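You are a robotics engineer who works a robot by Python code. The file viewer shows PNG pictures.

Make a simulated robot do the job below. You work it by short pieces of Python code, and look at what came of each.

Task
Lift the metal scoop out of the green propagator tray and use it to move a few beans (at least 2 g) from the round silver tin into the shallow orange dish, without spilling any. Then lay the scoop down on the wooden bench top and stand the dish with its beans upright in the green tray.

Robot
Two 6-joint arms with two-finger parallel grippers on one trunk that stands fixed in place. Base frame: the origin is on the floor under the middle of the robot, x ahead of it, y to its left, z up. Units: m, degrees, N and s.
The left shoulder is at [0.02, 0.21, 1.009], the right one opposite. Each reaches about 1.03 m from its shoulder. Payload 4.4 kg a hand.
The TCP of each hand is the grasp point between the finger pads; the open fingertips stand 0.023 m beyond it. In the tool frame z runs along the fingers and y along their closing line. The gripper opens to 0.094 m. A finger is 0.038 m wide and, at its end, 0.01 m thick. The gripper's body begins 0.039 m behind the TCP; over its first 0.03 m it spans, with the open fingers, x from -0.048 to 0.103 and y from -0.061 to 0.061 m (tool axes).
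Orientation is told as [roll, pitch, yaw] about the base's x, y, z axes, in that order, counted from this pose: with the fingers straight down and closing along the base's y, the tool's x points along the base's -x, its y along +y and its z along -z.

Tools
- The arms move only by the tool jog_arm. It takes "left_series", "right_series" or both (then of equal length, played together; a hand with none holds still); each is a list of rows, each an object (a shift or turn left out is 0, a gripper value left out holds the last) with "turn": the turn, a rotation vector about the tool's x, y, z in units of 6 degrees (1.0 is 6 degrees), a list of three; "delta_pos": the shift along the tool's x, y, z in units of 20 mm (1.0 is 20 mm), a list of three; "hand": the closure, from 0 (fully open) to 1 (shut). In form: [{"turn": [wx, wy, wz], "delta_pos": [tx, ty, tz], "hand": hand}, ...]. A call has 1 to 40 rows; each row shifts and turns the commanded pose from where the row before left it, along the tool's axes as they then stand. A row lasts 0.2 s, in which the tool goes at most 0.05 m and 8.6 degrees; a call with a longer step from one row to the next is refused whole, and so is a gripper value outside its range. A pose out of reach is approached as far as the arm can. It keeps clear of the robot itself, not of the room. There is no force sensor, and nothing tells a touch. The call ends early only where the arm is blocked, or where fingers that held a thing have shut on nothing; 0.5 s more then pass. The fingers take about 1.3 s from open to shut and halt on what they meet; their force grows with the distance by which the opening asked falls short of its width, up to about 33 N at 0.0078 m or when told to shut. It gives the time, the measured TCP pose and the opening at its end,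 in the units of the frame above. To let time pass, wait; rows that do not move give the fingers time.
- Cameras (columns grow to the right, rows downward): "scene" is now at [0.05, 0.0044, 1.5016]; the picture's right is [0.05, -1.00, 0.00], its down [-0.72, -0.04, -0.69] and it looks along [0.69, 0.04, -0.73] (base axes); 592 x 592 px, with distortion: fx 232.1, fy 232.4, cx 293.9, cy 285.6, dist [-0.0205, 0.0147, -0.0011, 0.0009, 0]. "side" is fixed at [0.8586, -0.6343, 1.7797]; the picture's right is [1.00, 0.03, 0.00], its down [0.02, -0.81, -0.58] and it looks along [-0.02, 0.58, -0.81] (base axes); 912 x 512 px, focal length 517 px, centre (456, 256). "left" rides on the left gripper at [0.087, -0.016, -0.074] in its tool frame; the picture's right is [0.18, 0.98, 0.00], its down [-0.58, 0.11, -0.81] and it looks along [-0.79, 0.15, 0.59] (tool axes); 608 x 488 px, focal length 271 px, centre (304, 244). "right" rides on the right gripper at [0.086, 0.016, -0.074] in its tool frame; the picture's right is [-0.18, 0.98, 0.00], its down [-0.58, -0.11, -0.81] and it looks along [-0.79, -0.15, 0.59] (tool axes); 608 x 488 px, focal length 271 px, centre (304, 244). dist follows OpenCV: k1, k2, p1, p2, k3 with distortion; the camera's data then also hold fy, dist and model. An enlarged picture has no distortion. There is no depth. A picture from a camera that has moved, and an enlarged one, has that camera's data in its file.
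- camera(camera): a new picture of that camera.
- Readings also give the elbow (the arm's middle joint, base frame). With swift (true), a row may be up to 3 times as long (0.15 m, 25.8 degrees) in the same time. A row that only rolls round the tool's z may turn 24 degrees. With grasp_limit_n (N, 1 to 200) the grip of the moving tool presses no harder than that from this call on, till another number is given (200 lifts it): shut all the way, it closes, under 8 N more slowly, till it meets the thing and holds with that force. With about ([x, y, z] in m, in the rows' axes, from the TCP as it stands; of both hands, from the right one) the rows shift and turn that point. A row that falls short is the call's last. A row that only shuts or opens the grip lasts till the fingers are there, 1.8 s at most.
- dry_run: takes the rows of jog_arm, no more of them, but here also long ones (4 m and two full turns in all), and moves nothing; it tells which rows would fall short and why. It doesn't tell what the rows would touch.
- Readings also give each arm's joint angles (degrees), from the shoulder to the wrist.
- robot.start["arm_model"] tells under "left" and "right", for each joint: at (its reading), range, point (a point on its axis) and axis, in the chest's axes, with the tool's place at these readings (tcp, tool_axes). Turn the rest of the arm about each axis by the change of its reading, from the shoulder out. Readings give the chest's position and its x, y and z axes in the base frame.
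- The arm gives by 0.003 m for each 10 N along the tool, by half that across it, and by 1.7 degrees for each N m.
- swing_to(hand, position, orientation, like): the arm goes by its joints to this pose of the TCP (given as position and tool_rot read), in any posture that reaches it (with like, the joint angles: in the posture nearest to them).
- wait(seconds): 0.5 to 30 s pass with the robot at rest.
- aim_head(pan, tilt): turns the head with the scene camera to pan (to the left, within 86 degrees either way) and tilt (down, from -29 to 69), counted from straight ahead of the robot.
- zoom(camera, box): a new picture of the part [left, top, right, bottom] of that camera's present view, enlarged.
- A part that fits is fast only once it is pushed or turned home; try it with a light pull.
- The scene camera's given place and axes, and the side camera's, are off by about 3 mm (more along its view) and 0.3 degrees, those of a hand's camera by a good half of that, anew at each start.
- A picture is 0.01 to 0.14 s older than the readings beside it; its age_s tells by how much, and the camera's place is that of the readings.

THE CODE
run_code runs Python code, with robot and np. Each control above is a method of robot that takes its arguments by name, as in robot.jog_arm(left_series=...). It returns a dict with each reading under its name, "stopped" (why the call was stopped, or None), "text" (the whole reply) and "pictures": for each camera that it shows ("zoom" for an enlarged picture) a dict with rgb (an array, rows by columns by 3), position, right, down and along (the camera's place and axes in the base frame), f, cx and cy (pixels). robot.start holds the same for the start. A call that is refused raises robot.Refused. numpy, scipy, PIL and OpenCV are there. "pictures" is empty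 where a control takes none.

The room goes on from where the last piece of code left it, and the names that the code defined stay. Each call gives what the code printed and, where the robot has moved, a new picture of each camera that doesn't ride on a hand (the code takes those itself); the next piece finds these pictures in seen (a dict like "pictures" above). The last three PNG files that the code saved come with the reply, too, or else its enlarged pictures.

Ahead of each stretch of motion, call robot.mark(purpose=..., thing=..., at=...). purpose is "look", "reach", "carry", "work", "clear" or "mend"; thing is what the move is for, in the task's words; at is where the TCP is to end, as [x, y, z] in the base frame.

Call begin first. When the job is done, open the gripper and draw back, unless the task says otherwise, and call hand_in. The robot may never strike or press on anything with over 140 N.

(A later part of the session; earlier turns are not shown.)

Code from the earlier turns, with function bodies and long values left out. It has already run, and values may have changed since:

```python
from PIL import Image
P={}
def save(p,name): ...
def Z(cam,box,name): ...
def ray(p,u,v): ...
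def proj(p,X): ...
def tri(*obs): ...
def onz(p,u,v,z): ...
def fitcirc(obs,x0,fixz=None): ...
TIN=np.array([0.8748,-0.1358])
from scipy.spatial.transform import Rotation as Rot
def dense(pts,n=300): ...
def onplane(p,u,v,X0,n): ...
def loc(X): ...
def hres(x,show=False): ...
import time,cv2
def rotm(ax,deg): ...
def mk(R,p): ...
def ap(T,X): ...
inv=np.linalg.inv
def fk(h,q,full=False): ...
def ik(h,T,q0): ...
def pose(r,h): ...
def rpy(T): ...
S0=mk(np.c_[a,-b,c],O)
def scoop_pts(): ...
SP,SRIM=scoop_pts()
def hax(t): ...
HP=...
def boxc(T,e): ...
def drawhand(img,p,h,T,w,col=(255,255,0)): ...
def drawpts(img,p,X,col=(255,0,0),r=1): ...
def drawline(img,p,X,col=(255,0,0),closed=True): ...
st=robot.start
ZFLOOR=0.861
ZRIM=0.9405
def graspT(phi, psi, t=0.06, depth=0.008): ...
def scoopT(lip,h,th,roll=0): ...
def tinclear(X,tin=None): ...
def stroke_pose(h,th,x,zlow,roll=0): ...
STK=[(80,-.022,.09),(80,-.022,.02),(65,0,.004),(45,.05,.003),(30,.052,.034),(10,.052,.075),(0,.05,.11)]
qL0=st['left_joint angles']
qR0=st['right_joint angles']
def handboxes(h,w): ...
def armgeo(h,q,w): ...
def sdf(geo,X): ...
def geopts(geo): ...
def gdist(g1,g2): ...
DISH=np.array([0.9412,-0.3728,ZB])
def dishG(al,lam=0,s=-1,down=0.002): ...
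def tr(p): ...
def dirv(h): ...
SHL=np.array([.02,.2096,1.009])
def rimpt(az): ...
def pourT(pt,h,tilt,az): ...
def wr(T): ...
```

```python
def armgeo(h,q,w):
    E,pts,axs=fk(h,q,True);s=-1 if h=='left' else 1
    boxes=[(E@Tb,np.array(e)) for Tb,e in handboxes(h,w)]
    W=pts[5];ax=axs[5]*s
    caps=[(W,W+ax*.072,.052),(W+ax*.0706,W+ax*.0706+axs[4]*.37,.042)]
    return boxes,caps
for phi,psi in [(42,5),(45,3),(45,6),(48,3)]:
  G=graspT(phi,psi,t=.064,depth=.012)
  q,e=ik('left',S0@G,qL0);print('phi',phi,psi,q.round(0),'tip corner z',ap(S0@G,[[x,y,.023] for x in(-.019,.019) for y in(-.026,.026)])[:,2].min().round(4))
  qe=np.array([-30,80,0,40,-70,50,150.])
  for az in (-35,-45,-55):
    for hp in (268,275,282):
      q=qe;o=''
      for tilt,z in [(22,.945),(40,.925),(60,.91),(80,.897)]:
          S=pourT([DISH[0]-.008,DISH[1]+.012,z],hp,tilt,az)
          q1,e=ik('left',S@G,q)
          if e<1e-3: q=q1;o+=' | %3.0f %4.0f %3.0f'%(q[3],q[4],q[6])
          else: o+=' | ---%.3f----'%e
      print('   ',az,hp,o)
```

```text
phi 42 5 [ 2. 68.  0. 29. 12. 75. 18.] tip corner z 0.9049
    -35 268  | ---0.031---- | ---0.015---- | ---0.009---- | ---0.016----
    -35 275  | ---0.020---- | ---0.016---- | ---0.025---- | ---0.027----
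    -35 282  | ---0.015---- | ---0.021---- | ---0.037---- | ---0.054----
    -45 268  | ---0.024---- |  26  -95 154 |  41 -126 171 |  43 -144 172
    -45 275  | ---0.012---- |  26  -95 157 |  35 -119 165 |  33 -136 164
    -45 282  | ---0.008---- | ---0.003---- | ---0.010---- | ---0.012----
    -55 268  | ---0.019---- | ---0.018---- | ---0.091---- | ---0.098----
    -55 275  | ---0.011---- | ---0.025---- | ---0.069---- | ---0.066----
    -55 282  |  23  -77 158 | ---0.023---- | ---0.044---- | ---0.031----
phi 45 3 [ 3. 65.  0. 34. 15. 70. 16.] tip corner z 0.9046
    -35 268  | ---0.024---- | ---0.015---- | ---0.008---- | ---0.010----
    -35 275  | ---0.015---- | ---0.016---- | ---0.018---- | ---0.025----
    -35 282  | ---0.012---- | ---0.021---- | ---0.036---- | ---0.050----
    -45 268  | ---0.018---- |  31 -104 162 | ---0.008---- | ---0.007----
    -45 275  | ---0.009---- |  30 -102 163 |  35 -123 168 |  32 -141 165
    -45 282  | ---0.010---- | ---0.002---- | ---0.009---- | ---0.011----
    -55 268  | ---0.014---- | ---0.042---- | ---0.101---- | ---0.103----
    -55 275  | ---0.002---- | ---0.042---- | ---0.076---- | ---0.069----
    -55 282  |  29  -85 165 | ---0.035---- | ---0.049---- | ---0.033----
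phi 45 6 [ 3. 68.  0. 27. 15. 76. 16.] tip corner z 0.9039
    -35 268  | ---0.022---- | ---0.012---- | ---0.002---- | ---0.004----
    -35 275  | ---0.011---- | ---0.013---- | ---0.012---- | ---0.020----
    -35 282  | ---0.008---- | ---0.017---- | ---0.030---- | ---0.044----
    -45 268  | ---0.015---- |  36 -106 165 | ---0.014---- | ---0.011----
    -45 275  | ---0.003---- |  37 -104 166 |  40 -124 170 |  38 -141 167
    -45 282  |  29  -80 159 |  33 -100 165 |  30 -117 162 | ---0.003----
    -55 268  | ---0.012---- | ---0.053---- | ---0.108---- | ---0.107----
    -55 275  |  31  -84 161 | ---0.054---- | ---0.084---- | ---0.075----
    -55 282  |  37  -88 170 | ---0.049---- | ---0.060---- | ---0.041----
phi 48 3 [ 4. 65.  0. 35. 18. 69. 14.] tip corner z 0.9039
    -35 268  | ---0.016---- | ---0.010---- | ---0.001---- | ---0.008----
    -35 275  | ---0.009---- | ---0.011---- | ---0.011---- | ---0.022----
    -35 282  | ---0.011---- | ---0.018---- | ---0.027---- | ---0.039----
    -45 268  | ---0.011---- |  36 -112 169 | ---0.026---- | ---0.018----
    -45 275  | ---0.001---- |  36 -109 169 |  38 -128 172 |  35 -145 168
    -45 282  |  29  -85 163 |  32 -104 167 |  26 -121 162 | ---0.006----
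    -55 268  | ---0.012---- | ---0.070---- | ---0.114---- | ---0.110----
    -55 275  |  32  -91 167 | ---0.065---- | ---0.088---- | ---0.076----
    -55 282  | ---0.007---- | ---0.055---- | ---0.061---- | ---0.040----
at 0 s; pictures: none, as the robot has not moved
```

```python
from scipy.spatial.transform import RotationSpline,Slerp
from scipy.interpolate import PchipInterpolator
def ang(A,B): return np.degrees(np.linalg.norm(Rot.from_matrix(A[:3,:3].T@B[:3,:3]).as_rotvec()))
def path(W,v=.035,w=7.,n=None,ease=.2):
    d=[max(np.linalg.norm(B[:3,3]-A[:3,3])/v,ang(A,B)/w,1e-3) for A,B in zip(W,W[1:])]
    s=np.r_[0,np.cumsum(d)]
    Rm=Rot.from_matrix(W[len(W)//2][:3,:3])
    rv=np.array([(Rot.from_matrix(T[:3,:3])*Rm.inv()).as_rotvec() for T in W])
    f=PchipInterpolator(s,np.c_[np.array([T[:3,3] for T in W]),rv])
    u=np.linspace(0,s[-1],600);Y=f(u);Rs=Rot.from_rotvec(Y[:,3:])*Rm
    dl=np.maximum(np.linalg.norm(np.diff(Y[:,:3],axis=0),axis=1)/v,np.degrees((Rs[1:]*Rs[:-1].inv()).magnitude())/w)
    L=np.r_[0,np.cumsum(dl)]
    if n is None: n=max(3,int(np.ceil(L[-1]/(1-ease))))
    t=np.linspace(0,1,1001);vel=np.minimum(1,np.minimum(t,1-t)/ease+.02);c_=np.r_[0,np.cumsum((vel[1:]+vel[:-1]))];c_/=c_[-1]
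    uu=np.interp(np.interp(np.arange(1,n+1)/n,t,c_)*L[-1],L,u)
    return [mk((Rot.from_rotvec(y[3:])*Rm).as_matrix(),y[:3]) for y in f(uu)]
def rows(T0,Ts,hand=None):
    out=[]
    for i,T in enumerate(Ts):
        D=inv(T0)@T
        r={'delta_pos':[float(x) for x in D[:3,3]/.02],'turn':[float(x) for x in np.degrees(Rot.from_matrix(D[:3,:3]).as_rotvec())/6]}
        if hand is not None:
            hv=hand[i] if hasattr(hand,'__len__') else hand
            if hv is not None: r['hand']=float(hv)
        out.append(r);T0=T
    return out
def jcheck(h,q,Ts):
    Q=[np.array(q,float)];em=0
    for T in Ts:
        q,e=ik(h,T,q);Q.append(q);em=max(em,e)
    Q=np.array(Q);print(h,'n',len(Ts),'err %.4f'%em,'min',Q.min(0).round(0),'max',Q.max(0).round(0),'step',np.abs(np.diff(Q,axis=0)).max(0).round(0));return Q
G=graspT(45,6,t=.064,depth=.012)
TL=pose(st,'left');TR=pose(st,'right')
TG=S0@G;TPRE=TG@tr([0,0,-.055])
# right hand: dish grasp options
for s in (-1,1):
  for al,lam in [(180,0),(195,0),(205,0),(210,10),(220,15)]:
    qs=np.array(qR0,float);qs[6]=80 if s<0 else -80
    q,e=ik('right',tr(DISH)@dishG(al,lam,s),qs);q1,e1=ik('right',tr(DISH+[-.02,.02,.11])@dishG(al,lam,s),q);q2,e2=ik('right',tr([.794,.233,.903])@dishG(al+15,lam,s),q);print(s,al,lam,q.round(0),q1.round(0),q2.round(0),round(e+e1+e2,3))
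TRW=tr([.66,-.52,1.0])@dishG(205,0)
print(TRW[:3,3],rpy(TRW));QR=jcheck('right',qR0,path([TR,TRW]))
H=250
Ss=[stroke_pose(H,th,x,ZFLOOR+zl) for th,x,zl in [(68,-.005,.1),(76,-.02,.02),(62,.006,.003),(50,.047,.003),(35,.051,.027),(20,.05,.06),(15,.047,.105)]]
Sp=[pourT([DISH[0]-.012,DISH[1]+.012,z],hp,tilt,-45) for hp,tilt,z in [(282,22,.945),(279,40,.925),(278,60,.91),(276,80,.897)]]
W=[TPRE,TG,tr([0,0,.06])@TG]+[S@G for S in Ss+Sp]
gR=armgeo('right',QR[-1],.03);q=qL0
for T in W:
    q,e=ik('left',T,q);gL=armgeo('left',q,.02);X,r=geopts(gL)
    dt=np.hypot(np.maximum(np.hypot(*(X[:,:2]-TIN).T)-.06,0),np.maximum(X[:,2]-ZRIM,0))-r
    print(T[:3,3],q.round(0),'e %.4f  right %.3f tin %.3f low %.3f'%(e,gdist(gL,gR),dt.min(),(X[:,2]-r).min()))
r=robot.dry_run(left_series=rows(TL,W),right_series=rows(TR,[TRW]*len(W)));print(r['text'])
```

```text
-1 180 0 [  5.  61.   0.  52. -24.  43.  95.] [  1.  53.   0.  56. -24.  50.  97.] [-37.  66.   0.  68. -38.  41. 136.] 0.0
-1 195 0 [  7.  64.   0.  43. -13.  50.  70.] [  3.  54.   0.  48. -14.  55.  74.] [-35.  65.   0.  68. -29.  38. 113.] 0.0
-1 205 0 [ 8. 67.  0. 34. -7. 57. 56.] [ 4. 57.  0. 40. -9. 61. 60.] [-34.  65.   0.  66. -22.  39.  96.] 0.0
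-1 210 10 [  8.  63.   0.  45. -17.  46.  59.] [  4.  54.   0.  50. -18.  51.  62.] [-34.  64.   0.  71. -38.  37. 106.] 0.0
-1 220 15 [  8.  64.   0.  43. -16.  44.  49.] [  4.  55.   0.  49. -18.  49.  52.] [-33.  64.   0.  72. -41.  34. 100.] 0.0
1 180 0 [  5.  61.   0.  52. -24.  43. -85.] [  1.  53.   0.  56. -24.  50. -83.] [-37.  66.   0.  68. -38.  41. -44.] 0.0
1 195 0 [   7.   64.    0.   43.  -13.   50. -110.] [   3.   54.    0.   48.  -14.   55. -106.] [-35.  65.   0.  68. -29.  38. -67.] 0.0
1 205 0 [   8.   67.    0.   34.   -7.   57. -124.] [   4.   57.    0.   40.   -9.   61. -120.] [-34.  65.   0.  66. -22.  39. -84.] 0.0
1 210 10 [  10.   73.    0.   17.    3.   76. -135.] [   7.   73.    0.    2.    2.   91. -131.] [ -31.   67.    0.   57.   -2.   47. -106.] 0.029
1 220 15 [  12.   73.    0.   17.    7.   84. -146.] [   8.   66.    0.   17.    7.   90. -142.] [ -29.   71.    0.   46.    7.   60. -123.] 0.099
[ 0.6029 -0.5466  1.0402] [ 23.  -0. -65.]
right n 13 err 0.0000 min [-10.  22.   0.  89. -22.  44.  19.] max [21. 25.  0. 95. -2. 67. 41.] step [3. 1. 0. 1. 2. 2. 2.]
[0.854  0.289  0.9839] [ 4. 66.  0. 25. 15. 82. 17.] e 0.0000  right 0.716 tin 0.330 low 0.950
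[0.8624 0.2581 0.9392] [ 3. 68.  0. 27. 15. 76. 16.] e 0.0000  right 0.698 tin 0.297 low 0.905
[0.8624 0.2581 0.9992] [ 2. 68.  0. 20. 15. 84. 20.] e 0.0000  right 0.691 tin 0.302 low 0.965
[ 0.8857 -0.0779  1.1539] [-29.  64.   0.  56. -96.  54. 115.] e 0.0000  right 0.289 tin 0.138 low 1.078
[ 0.8815 -0.0895  1.0794] [ -27.   68.    0.   62. -109.   58.  125.] e 0.0000  right 0.280 tin 0.053 low 0.990
[ 0.8888 -0.0696  1.0503] [ -25.   66.    0.   64. -102.   50.  130.] e 0.0000  right 0.314 tin 0.048 low 0.985
[ 0.8874 -0.0732  1.031 ] [-25.  66.   0.  65. -95.  43. 134.] e 0.0000  right 0.320 tin 0.054 low 0.989
[ 0.8996 -0.0399  1.0223] [-22.  64.   0.  65. -82.  33. 131.] e 0.0000  right 0.363 tin 0.059 low 0.984
[ 0.9099 -0.0114  1.0158] [-20.  63.   0.  61. -59.  26. 118.] e 0.0000  right 0.398 tin 0.071 low 0.979
[ 0.9134 -0.0019  1.0466] [-20.  62.   0.  55. -42.  29. 105.] e 0.0000  right 0.407 tin 0.097 low 1.010
[ 0.8908 -0.1865  1.019 ] [-32.  83.   0.  34. -82.  52. 163.] e 0.0000  right 0.212 tin 0.043 low 0.982
[ 0.8829 -0.2082  1.0341] [ -33.   83.    0.   39. -103.   55.  168.] e 0.0000  right 0.189 tin 0.054 low 0.962
[ 0.8596 -0.2419  1.0454] [ -33.   86.    0.   40. -122.   64.  169.] e 0.0000  right 0.161 tin 0.069 low 0.927
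[ 0.8327 -0.278   1.0424] [ -33.   89.    0.   39. -140.   71.  167.] e 0.0000  right 0.151 tin 0.084 low 0.883
every row is in reach
at 0 s; pictures: scene, side
```

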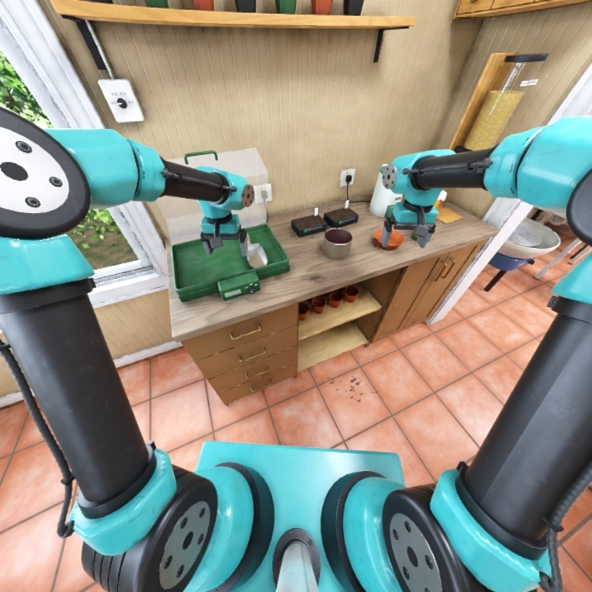

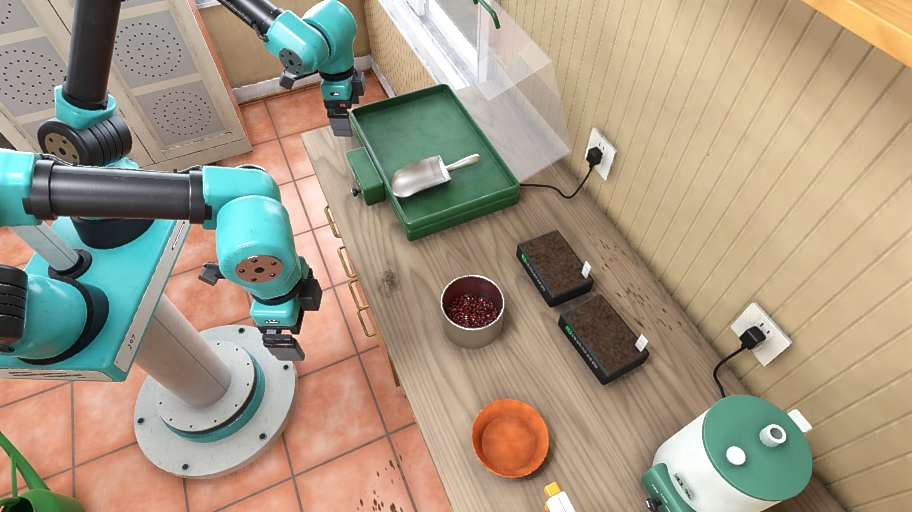

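```python
CMD={'left':TL.copy(),'right':TR.copy()};LAST=st
def go(h,Ts,hand=None,**kw):
    global LAST
    r=robot.jog_arm(**{h+'_series':rows(CMD[h],Ts,hand)},**kw);LAST=r
    CMD[h]=Ts[-1].copy();M=pose(r,h)
    print(h,'t',r['t'],'stopped',r['stopped'],'pos',r[h+'_position'],'rot',r[h+'_tool_rot'],'w',r[h+'_grip_width'],'q',r[h+'_joint angles'])
    print('   off',M[:3,3]-CMD[h][:3,3],np.degrees(Rot.from_matrix(M[:3,:3]@CMD[h][:3,:3].T).as_rotvec()).round(2))
    if r['stopped']: print(r['text'])
    return r
def clo(w): return float(np.clip(1-w/.094,0,1))
def at(T): return [round(float(x),4) for x in T[:3,3]]
TRW=tr([.68,-.485,1.02])@dishG(200,0)
Tr=path([TR,TRW]);jcheck('right',qR0,Tr)
Wm=mk(Slerp([0,1],Rot.from_matrix([TL[:3,:3],TPRE[:3,:3]]))(.75).as_matrix(),[.80,.29,1.025])
Tl=path([TL,Wm,TPRE]);jcheck('left',qL0,Tl)
robot.mark(purpose='clear',thing='round silver tin',at=at(TRW))
go('right',Tr)
robot.mark(purpose='reach',thing='metal scoop',at=at(TG))
r=go('left',Tl,hand=np.minimum(1,np.arange(1,len(Tl)+1)/(len(Tl)-3))*clo(.036))
print(r['pictures'].keys())
P['l1']=robot.camera(camera='left')['pictures']['left']
def over(name,S=None,hand=None,extra=None):
    p=P[name];img=p['rgb'].copy()
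    if S is not None: drawpts(img,p,ap(S,HP));drawline(img,p,ap(S,SRIM),(0,0,255))
    if hand: drawhand(img,p,hand,pose(LAST,hand),LAST[hand+'_grip_width'])
    if extra is not None:
        for X in extra: drawline(img,p,X,(0,255,255))
    Image.fromarray(img).save(name+'.png')
over('l1',S0)
Z('side',[382,110,502,215],'s1');over('s1',S0,'left')
Z('scene',[195,195,290,285],'h1');over('h1',S0,'left')
```

```text
right n 14 err 0.0000 min [-10.  22.   0.  91. -22.  42.  19.] max [16. 25.  0. 94. -7. 67. 54.] step [2. 1. 0. 1. 1. 2. 3.]
left n 11 err 0.0000 min [-12.  25.   0.  25. -23.  61.  13.] max [  4.  66.   0. 100.  15.  82.  24.] step [ 2.  6.  0. 10.  4.  3.  3.]
right t 3.3 stopped None pos [0.621, -0.5075, 1.0593] rot [22.9, 0.0, -69.9] w 0.0941 q [16.2, 22.9, 0.0, 90.8, -6.9, 42.5, 54.0]
   off [ 0.0002 -0.0009 -0.0009] [-0.03  0.09  0.1 ]
left t 5.9 stopped None pos [0.8532, 0.2889, 0.9837] rot [-35.2, 5.0, 22.1] w 0.0366 q [4.1, 65.4, 0.0, 25.7, 15.1, 81.3, 16.7]
   off [-0.0008 -0.0001 -0.0002] [ 0.09  0.14 -0.02]
dict_keys([])
at 7 s; pictures: scene, side, l1.png, s1.png, h1.png
```

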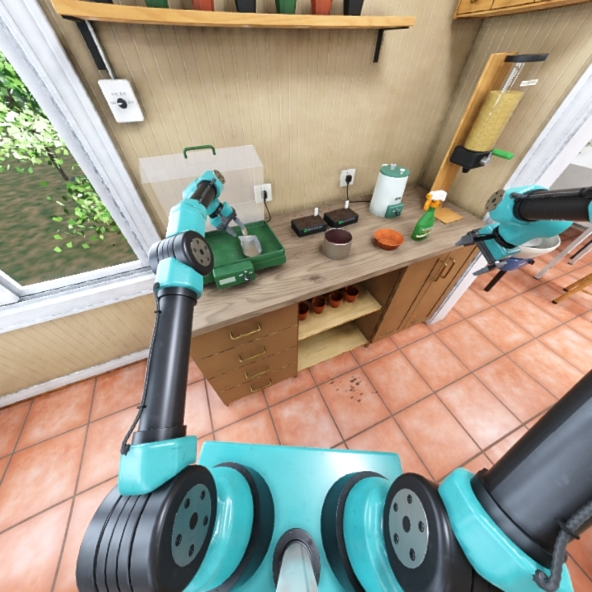

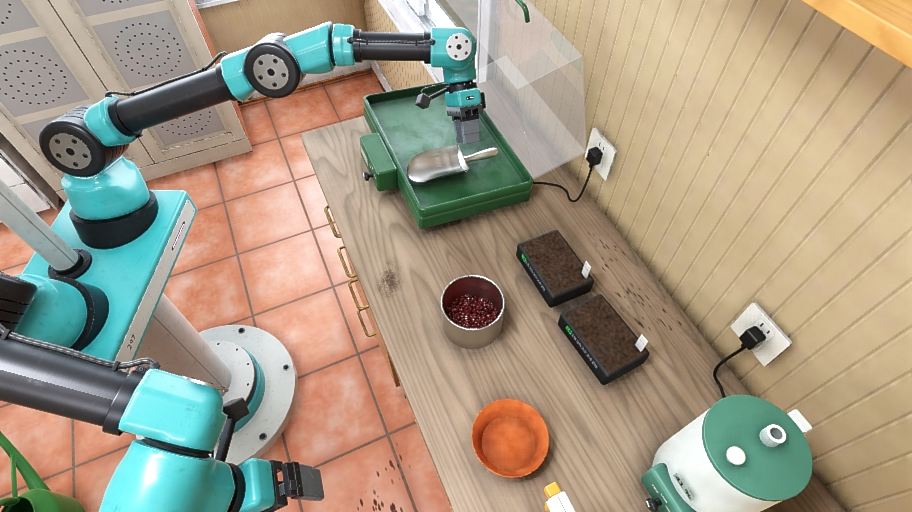

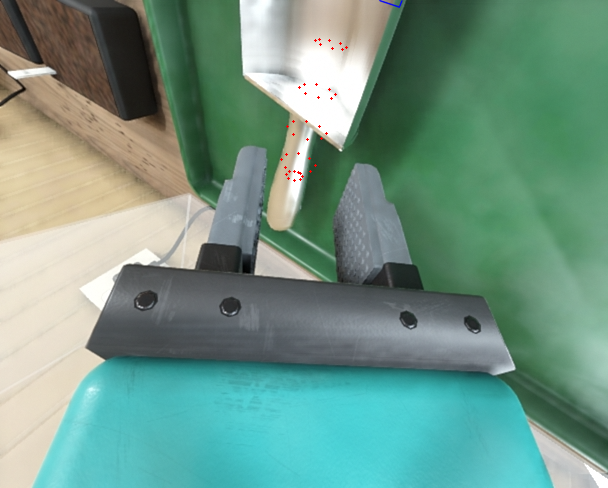

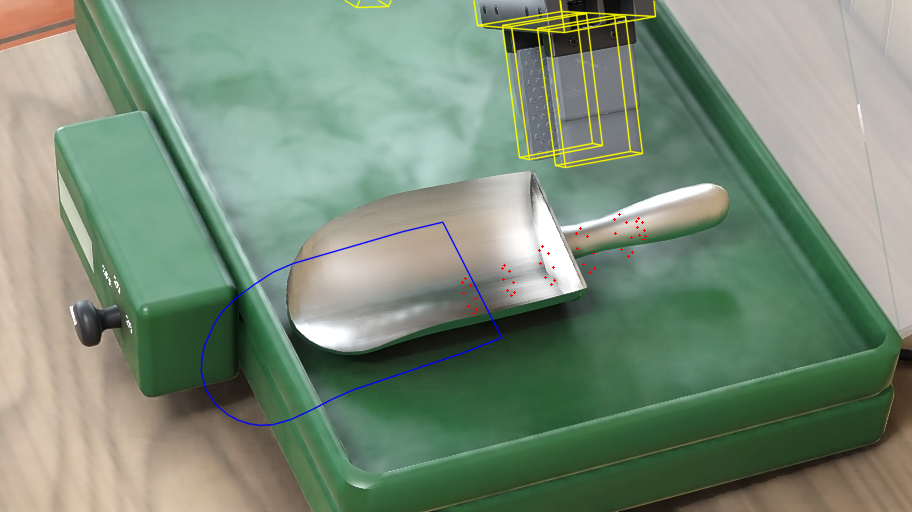

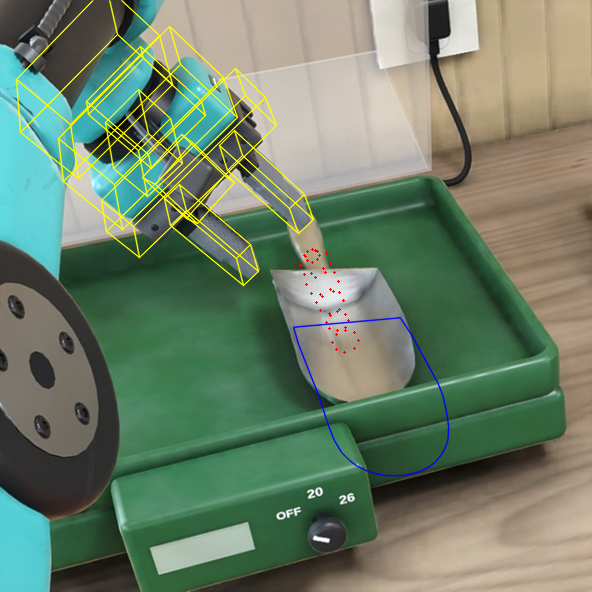

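```python
Z('side',[340,70,560,250],'s_tray2');Z('side',[430,0,600,200],'s_lid2');Z('scene',[125,130,300,300],'h_lid2');
```

```text
at 7 s; pictures: s_tray2.png, s_lid2.png, h_lid2.png
```

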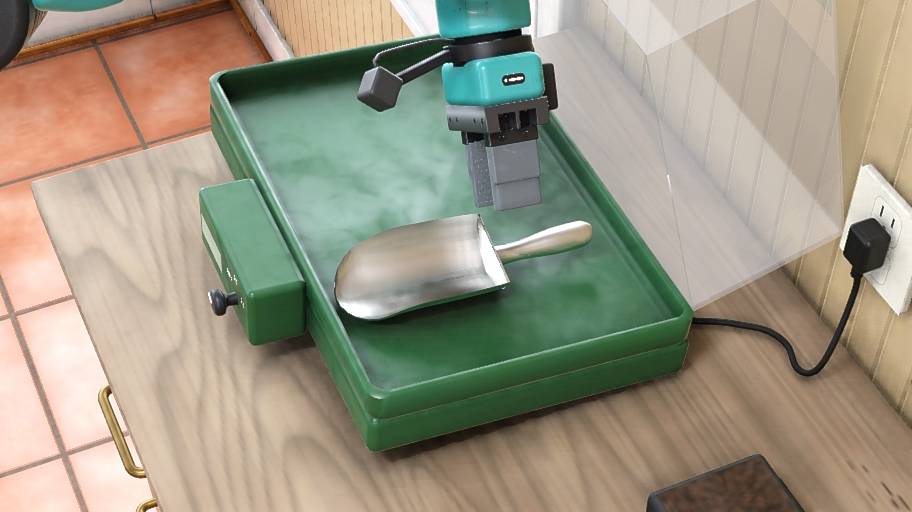

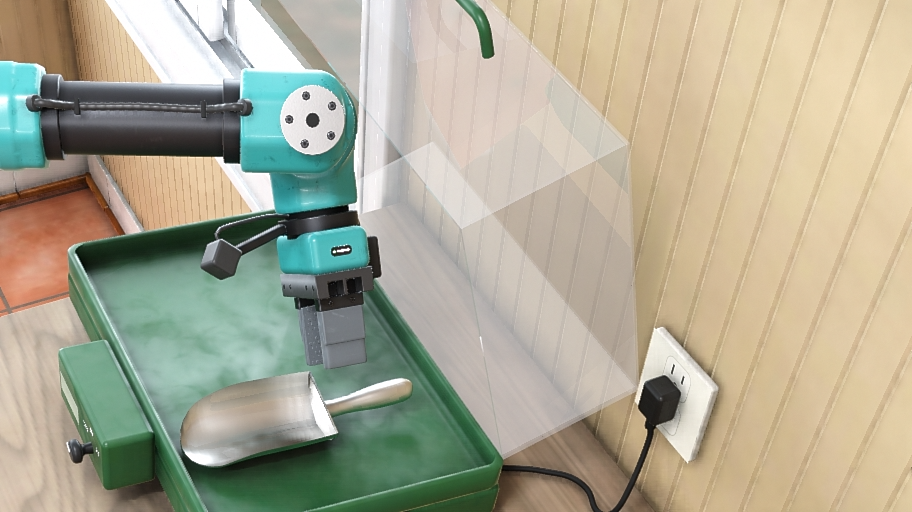

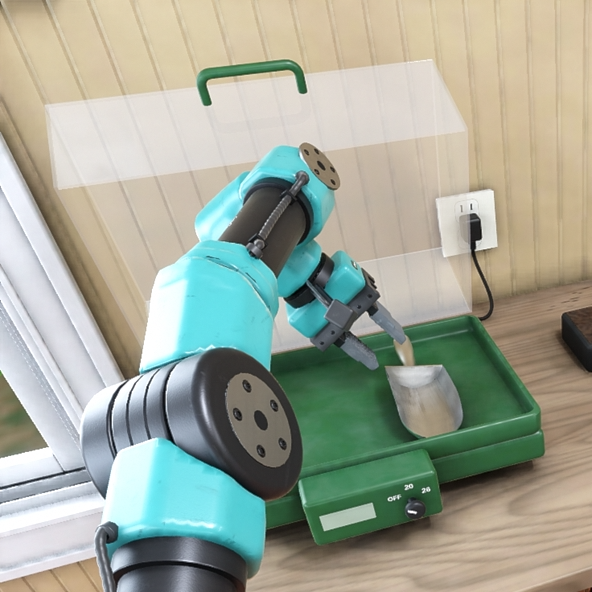

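```python
NB=np.array([.898,.44,0]);MB=np.array([.44,-.898,0])
def nm(X): X=np.asarray(X);return np.stack([X@NB,X@MB,X[...,2]],-1)
def sh(n,*o):
    X,e=tri(*o);print(n,X,'nmz',nm(X),e);return X
sh('old nr top',('s_tray',366,440),('h_sc',578,375));sh('old fr top',('s_tray',680,326),('h_sc',392,80))
sh('new nr top',('s1',362,484),('h1',551,350));sh('new fr top',('s1',895,340),('h1',436,176));sh('new nr bottom',('s_tray2',375,451),('h1',562,437))
print('new nl top if same z',[nm(onz('s_tray2',212,76,z)) for z in (.923,.95,.96)])
sh('old lid front edge R',('s_lid',388,259),('h_lid',464,152))
sh('old lid front top R',('s_lid',552,157),('h_lid',422,64))
sh('old lid back top R',('s_lid',600,388),('h_lid',448,251))
sh('old lid handle R',('s_lid',412,70),('h_lid',284,103))
sh('new lid front edge R',('s_lid2',463,229),('h_lid2',466,130))
sh('new lid front top R',('s_lid2',627,143),('h_lid2',431,60))
sh('new lid back top R',('s_lid2',638,390),('h_lid2',444,248))
sh('new lid handle R',('s_lid2',488,55),('h_lid2',303,92))
sh('new lid hinge R',('s_lid2',503,459),('h_lid2',472,313))
E,pts,axs=fk('left',LAST['left_joint angles'],True);print('wrist',nm(pts[5]),nm(pts[5]-axs[5]*.07),nm(pts[5]-axs[5]*.105))
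sh('cap',('s_lid2',313,120),('h_lid2',319,166))
sh('cR',('s1',587,288),('h1',378,268),('l1',243,77));sh('cL',('s1',533,171),('h1',271,269),('l1',342,151))
```

```text
old nr top [0.7359 0.0624 0.9219] nmz [0.6884 0.2678 0.9219] [0.0013 0.0013]
old fr top [0.9754 0.1819 0.925 ] nmz [0.956  0.2658 0.925 ] [0.0005 0.0005]
new nr top [0.7666 0.0833 0.9491] nmz [0.7251 0.2625 0.9491] [0.0013 0.0013]
new fr top [1.0052 0.1934 0.9277] nmz [0.9878 0.2686 0.9277] [0.0019 0.0019]
new nr bottom [0.7601 0.0792 0.8856] nmz [0.7174 0.2633 0.8856] [0.0009 0.0009]
new nl top if same z [array([ 0.7386, -0.181 ,  0.923 ]), array([ 0.7308, -0.1455,  0.95  ]), array([ 0.7279, -0.1323,  0.96  ])]
old lid front edge R [0.8937 0.1428 1.1812] nmz [0.8654 0.265  1.1812] [0.0005 0.0005]
old lid front top R [1.0071 0.1991 1.2278] nmz [0.992  0.2643 1.2278] [0.0001 0.0001]
old lid back top R [1.0821 0.2118 0.9875] nmz [1.0649 0.286  0.9875] [0.0102 0.0102]
old lid handle R [0.9114 0.3241 1.2178] nmz [0.9611 0.1099 1.2178] [0. 0.]
new lid front edge R [0.9472 0.1692 1.1883] nmz [0.925  0.2648 1.1883] [0.0003 0.0003]
new lid front top R [1.0633 0.2239 1.2236] nmz [1.0534 0.2668 1.2236] [0.0002 0.0002]
new lid back top R [1.1273 0.2512 0.9622] nmz [1.1229 0.2705 0.9622] [0.0007 0.0007]
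new lid handle R [0.971  0.3499 1.2158] nmz [1.0259 0.1131 1.2158] [0.0003 0.0003]
new lid hinge R [1.0086 0.1962 0.9278] nmz [0.9921 0.2677 0.9278] [0.0009 0.0009]
wrist [0.9123 0.0155 1.1281] [0.8919 0.069  1.1683] [0.8816 0.0958 1.1884]
cap [0.8363 0.3    1.1899] nmz [0.883  0.0986 1.1899] [0.0003 0.0003]
cR [0.8614 0.2102 0.9419] nmz [0.866  0.1903 0.9419] [0.0009 0.0005 0.0005]
cL [0.8352 0.2747 0.9558] nmz [0.8709 0.1208 0.9558] [0.0003 0.0002 0.0002]
at 7 s; pictures: none, as the robot has not moved
```

```python
T1=tr(-.062*NB-.035*MB+[0,0,.005])@CMD['left']
Ts=path([CMD['left'],T1],n=18);jcheck('left',LAST['left_joint angles'],Ts)
robot.mark(purpose='mend',thing='green propagator tray',at=at(T1))
go('left',Ts)
Z('side',[340,70,560,250],'s_tray3');Z('side',[430,0,600,200],'s_lid3');Z('scene',[125,130,300,300],'h_lid3');
```

```text
left n 18 err 0.0001 min [ 4. 50.  0. 25. 15. 66. 11.] max [ 5. 65.  0. 57. 17. 81. 17.] step [0. 1. 0. 3. 0. 2. 0.]
left t 10.7 stopped None pos [0.7812, 0.2933, 0.9889] rot [-35.1, 4.8, 22.2] w 0.0366 q [4.7, 49.7, 0.0, 57.7, 16.4, 65.6, 11.4]
   off [-0.0017  0.0002  0.    ] [ 0.25 -0.    0.07]
at 11 s; pictures: scene, side, s_tray3.png, s_lid3.png, h_lid3.png
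```

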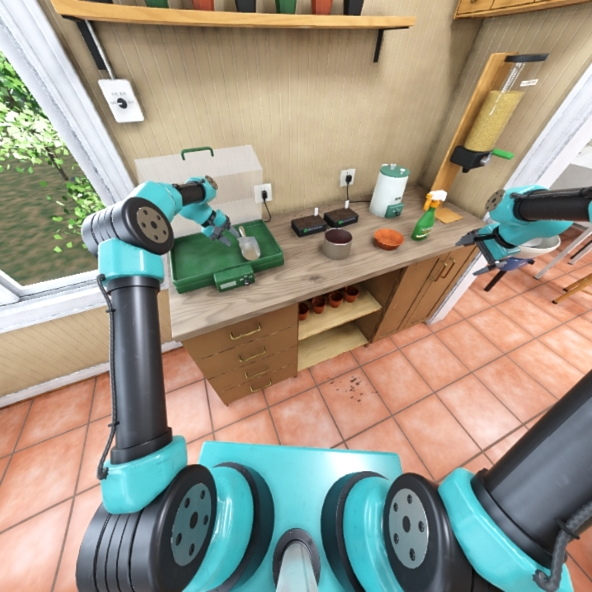

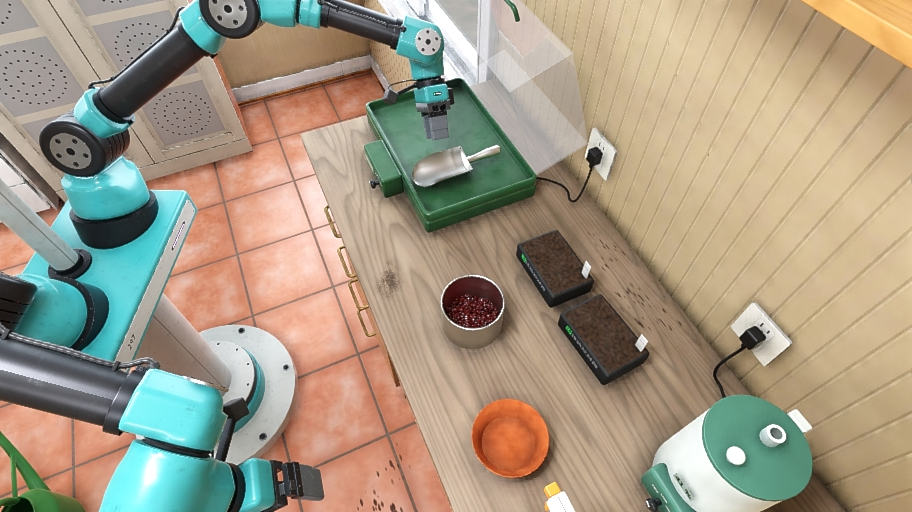

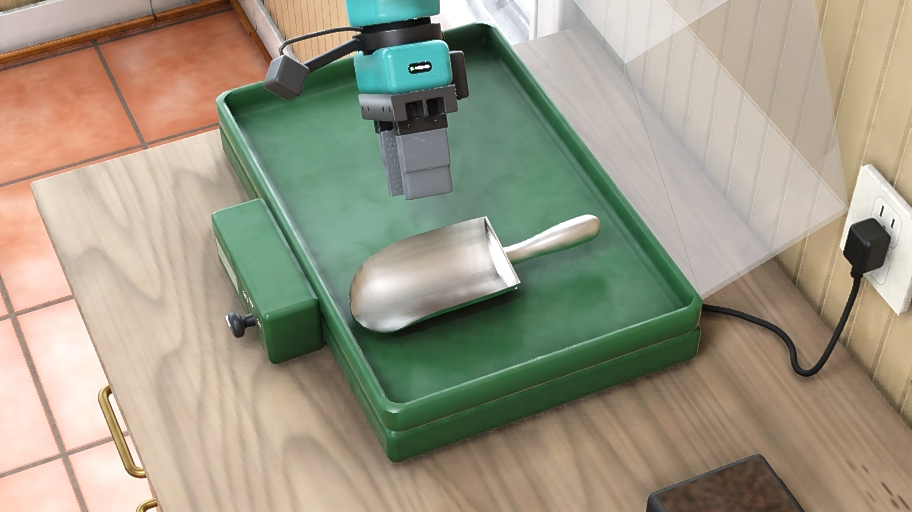

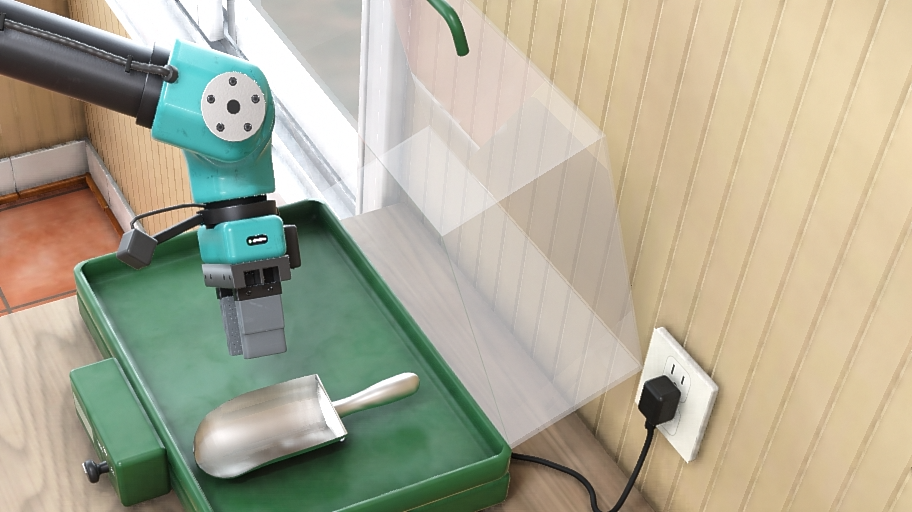

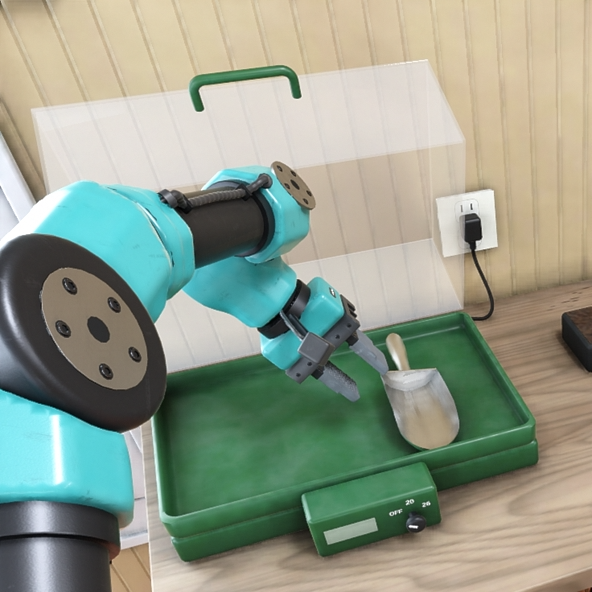

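```python
sh('nr top',('s_tray3',389,414),('h_lid3',531,425));sh('fr top',('s_tray3',699,303),('h_lid3',464,312));sh('nl top',('s_tray3',219,96),('h_lid3',165,522))
for n,uv,uv0 in [('nl',(219,96),(200,115)),('fl',(490,23),(472,40)),('fr',(699,303),(680,326)),('nr',(389,414),(366,440))]: print(n,nm(onz('s_tray3',*uv,.923)),nm(onz('s_tray',*uv0,.923)))
sh('lid edge',('s_lid3',442,236),('h_lid3',465,141));sh('lid top',('s_lid3',604,135),('h_lid3',428,61));sh('lid back',('s_lid3',641,368),('h_lid3',435,238))
sh('cap',('s_lid3',233,107),('h_lid3',295,185))
sh('box',('s_tray3',213,215),('h_lid3',311,527));sh('box',('s_tray3',315,298),('h_lid3',423,462))
Z('side',[402,130,512,205],'s_sc');Z('scene',[220,212,280,272],'h_sc');P['l2']=robot.camera(camera='left')['pictures']['left'];save(P['l2'],'l2')
```

```text
nr top [0.7729 0.0909 0.9204] nmz [0.7341 0.2585 0.9204] [0.0017 0.0017]
fr top [1.0145 0.2082 0.9251] nmz [1.0027 0.2594 0.9251] [0.0005 0.0005]
nl top [0.5934 0.4592 0.9217] nmz [ 0.7349 -0.1513  0.9217] [0.001 0.001]
nl [ 0.7352 -0.1509  0.923 ] [ 0.6878 -0.1431  0.923 ]
fl [ 1.0055 -0.148   0.923 ] [ 0.9546 -0.1422  0.923 ]
fr [1.0044 0.2572 0.923 ] [0.9575 0.2638 0.923 ]
nr [0.732  0.2621 0.923 ] [0.6871 0.2697 0.923 ]
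lid edge [0.9326 0.1688 1.1822] nmz [0.9118 0.2588 1.1822] [0.0004 0.0004]
lid top [1.0458 0.2243 1.2282] nmz [1.0378 0.2588 1.2282] [0.0012 0.0012]
lid back [1.1283 0.2629 0.9769] nmz [1.1289 0.2603 0.9769] [0.0011 0.0011]
cap [0.7743 0.3039 1.1968] nmz [0.829  0.0678 1.1968] [0.0001 0.0001]
box [0.6057 0.3119 0.911 ] nmz [ 0.6811 -0.0136  0.911 ] [0.0022 0.0022]
box [0.7041 0.2091 0.9196] nmz [0.7243 0.1221 0.9196] [0.001 0.001]
at 11 s; pictures: s_sc.png, h_sc.png, l2.png
```

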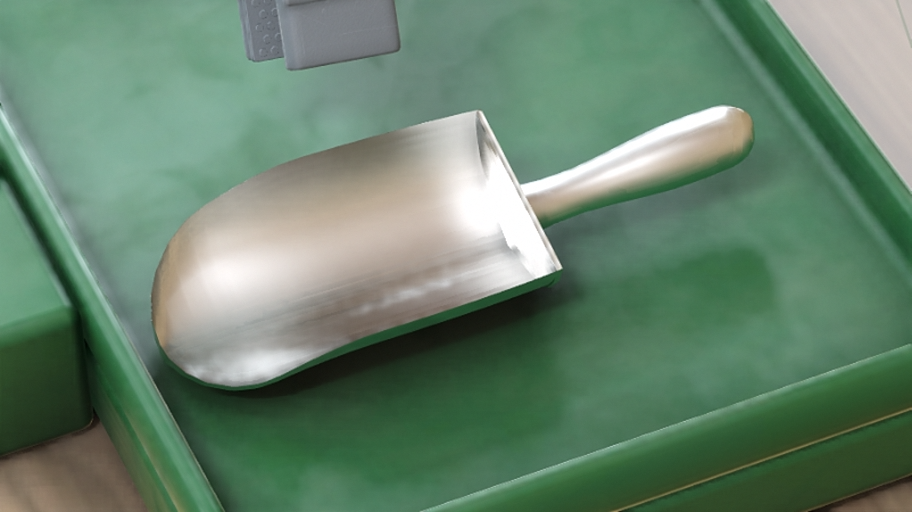

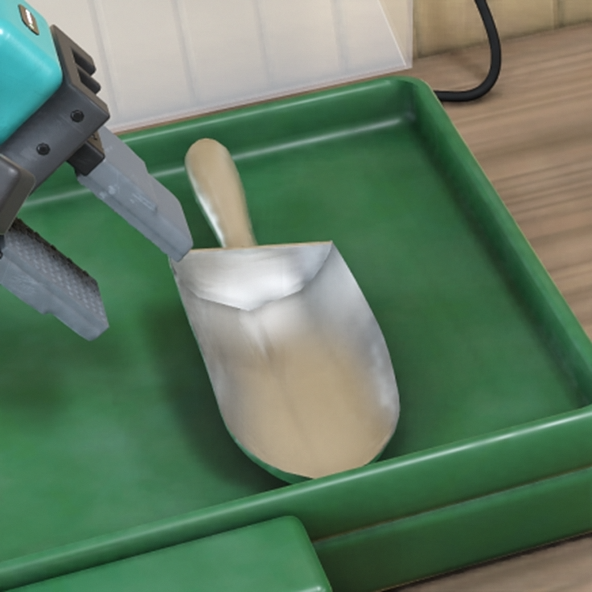

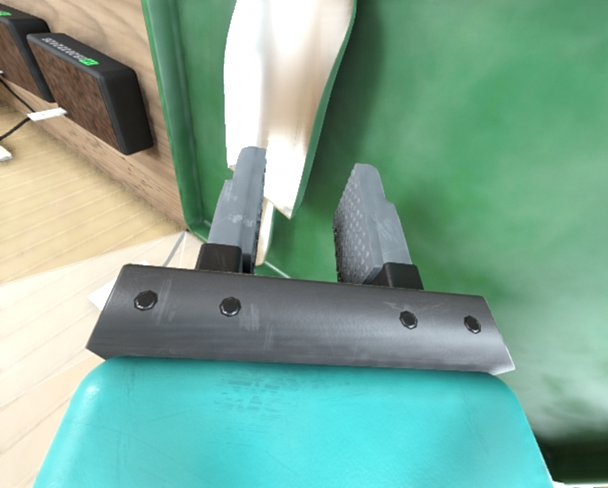

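```python
def W3(n,m,z): return (n*NB+m*MB)/(NB@NB)+[0,0,z]
Rn=CMD['left'][:3,:3]
Ta=mk(Rn,W3(.785,.063,.951));Tb=mk(Rn,W3(.768,.061,.943));Tc=mk(Rn,W3(.706,.067,.943))
print(nm(ap(Tb,[[x,y,.023] for x in (-.019,.019) for y in (.018,.028)])))
print('front rim',nm(onz('s_tray3',300,247,.922)),nm(onz('h_sc',300,488,.922)))
Ts=path([CMD['left'],Ta,Tb],n=7)+path([Tb,Tc],n=14);jcheck('left',LAST['left_joint angles'],Ts)
robot.mark(purpose='mend',thing='green propagator tray',at=at(Tc))
go('left',Ts)
Z('side',[340,70,540,250],'s_tray4');Z('side',[382,130,492,215],'s_sc');Z('scene',[140,130,300,300],'h_lid4');
```

```text
[[0.7845 0.0608 0.9123]
 [0.7846 0.0526 0.9065]
 [0.7467 0.0581 0.9156]
 [0.7468 0.05   0.9098]]
front rim [0.734  0.0628 0.922 ] [0.7347 0.1288 0.922 ]
left n 21 err 0.0001 min [ 4. 38.  0. 58. 16. 45.  4.] max [ 6. 50.  0. 90. 21. 66. 11.] step [0. 1. 0. 4. 1. 2. 1.]
left t 15.3 stopped None pos [0.6641, 0.252, 0.9426] rot [-35.2, 4.5, 22.1] w 0.0366 q [3.6, 38.4, 0.0, 90.2, 21.0, 44.8, 4.2]
   off [ 0.0006  0.0015 -0.0004] [ 0.28 -0.32 -0.02]
at 15 s; pictures: scene, side, s_tray4.png, s_sc.png, h_lid4.png
```

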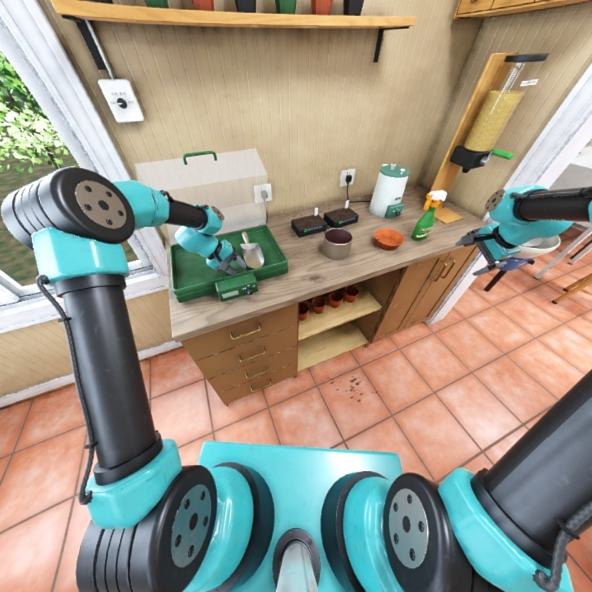

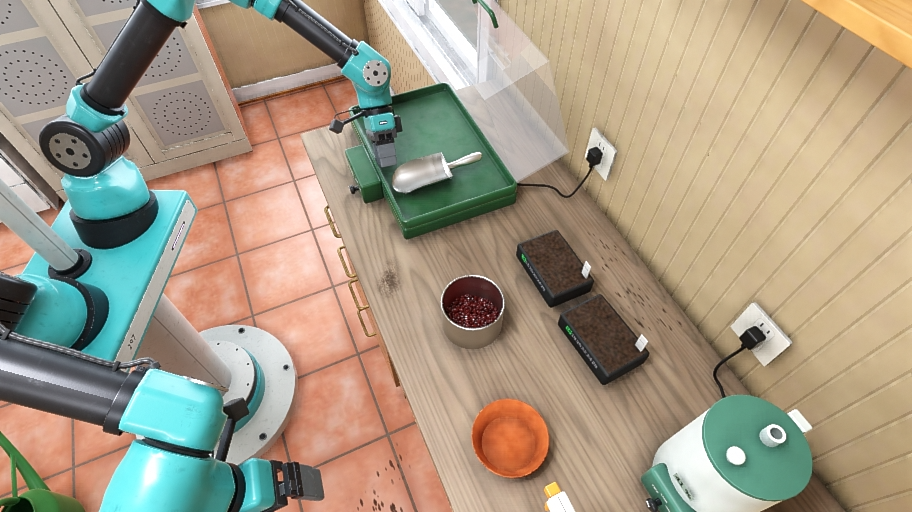

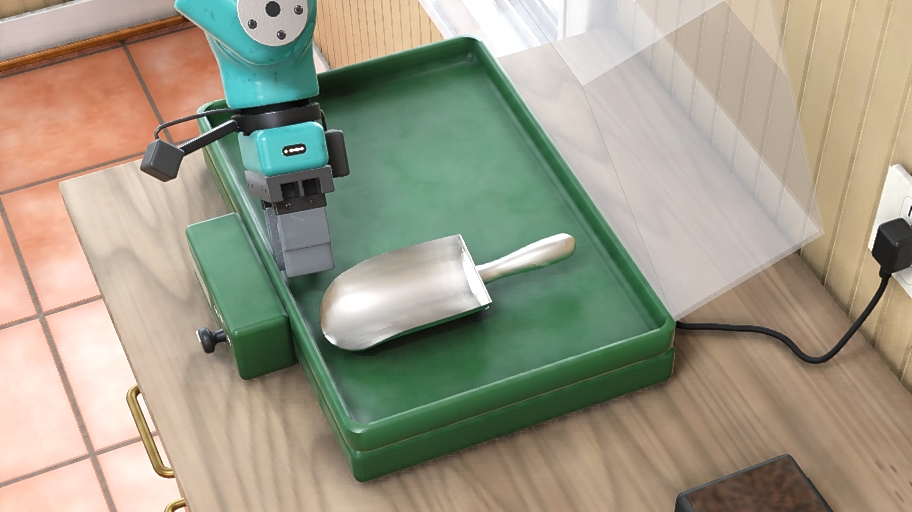

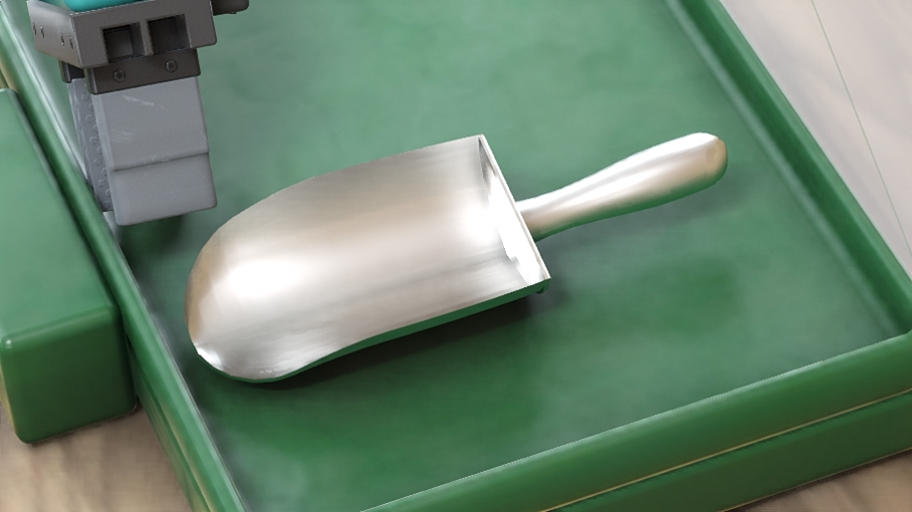

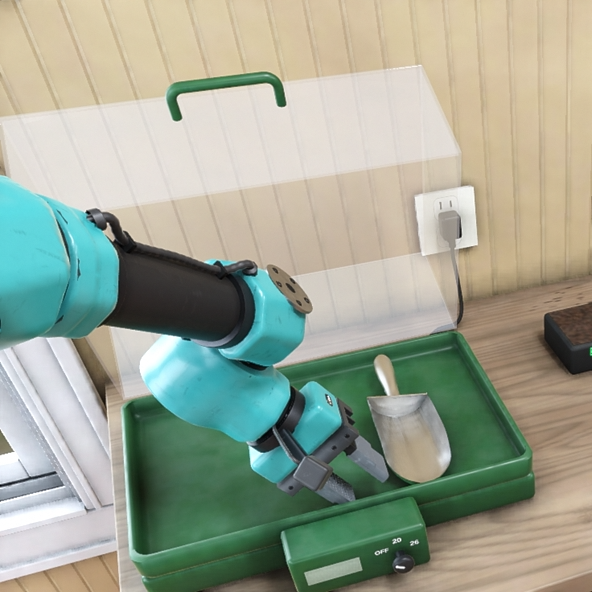

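```python
for n,uv,uv0 in [('nl',(197,109),(200,115)),('fl',(470,37),(472,40)),('fr',(672,323),(680,326)),('nr',(356,434),(366,440))]: print(n,nm(onz('s_tray4',*uv,.923)),nm(onz('s_tray',*uv0,.923)))
LE=sh('lid edge',('s_tray4',584,85),('h_lid4',460,153))
for uv in [(350,168),(200,191),(100,206)]:
    print(nm(onplane('h_lid4',*uv,LE,NB)))
def circ(c_,ax,r,n=40):
    ax=np.asarray(ax,float);u=np.cross(ax,[1,.1,.2]);u/=np.linalg.norm(u);v=np.cross(ax,u)
    t=np.linspace(0,2*np.pi,n,endpoint=False);return np.asarray(c_)+r*(np.outer(np.cos(t),u)+np.outer(np.sin(t),v))
E,pts,axs=fk('left',LAST['left_joint angles'],True)
ex=[circ(pts[5]-axs[5]*d,axs[5],r) for d,r in [(-.035,.03),(0,.042),(.04,.04),(.095,.04),(.108,.025)]]
Z('scene',[175,195,235,255],'h_w');over('h_w',extra=ex)
Z('side',[335,40,415,120],'s_w');over('s_w',extra=ex)
Z('scene',[222,220,278,276],'h_sc');
```

```text
nl [ 0.6879 -0.1522  0.923 ] [ 0.6878 -0.1431  0.923 ]
fl [ 0.9547 -0.1472  0.923 ] [ 0.9546 -0.1422  0.923 ]
fr [0.9532 0.2583 0.923 ] [0.9575 0.2638 0.923 ]
nr [0.6824 0.2612 0.923 ] [0.6871 0.2697 0.923 ]
lid edge [0.8875 0.1457 1.1821] nmz [0.8611 0.2597 1.1821] [0.0001 0.0001]
[0.8611 0.1478 1.1845]
[0.8611 0.0079 1.1854]
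[ 0.8611 -0.0778  1.1863]
at 15 s; pictures: h_w.png, s_w.png, h_sc.png
```

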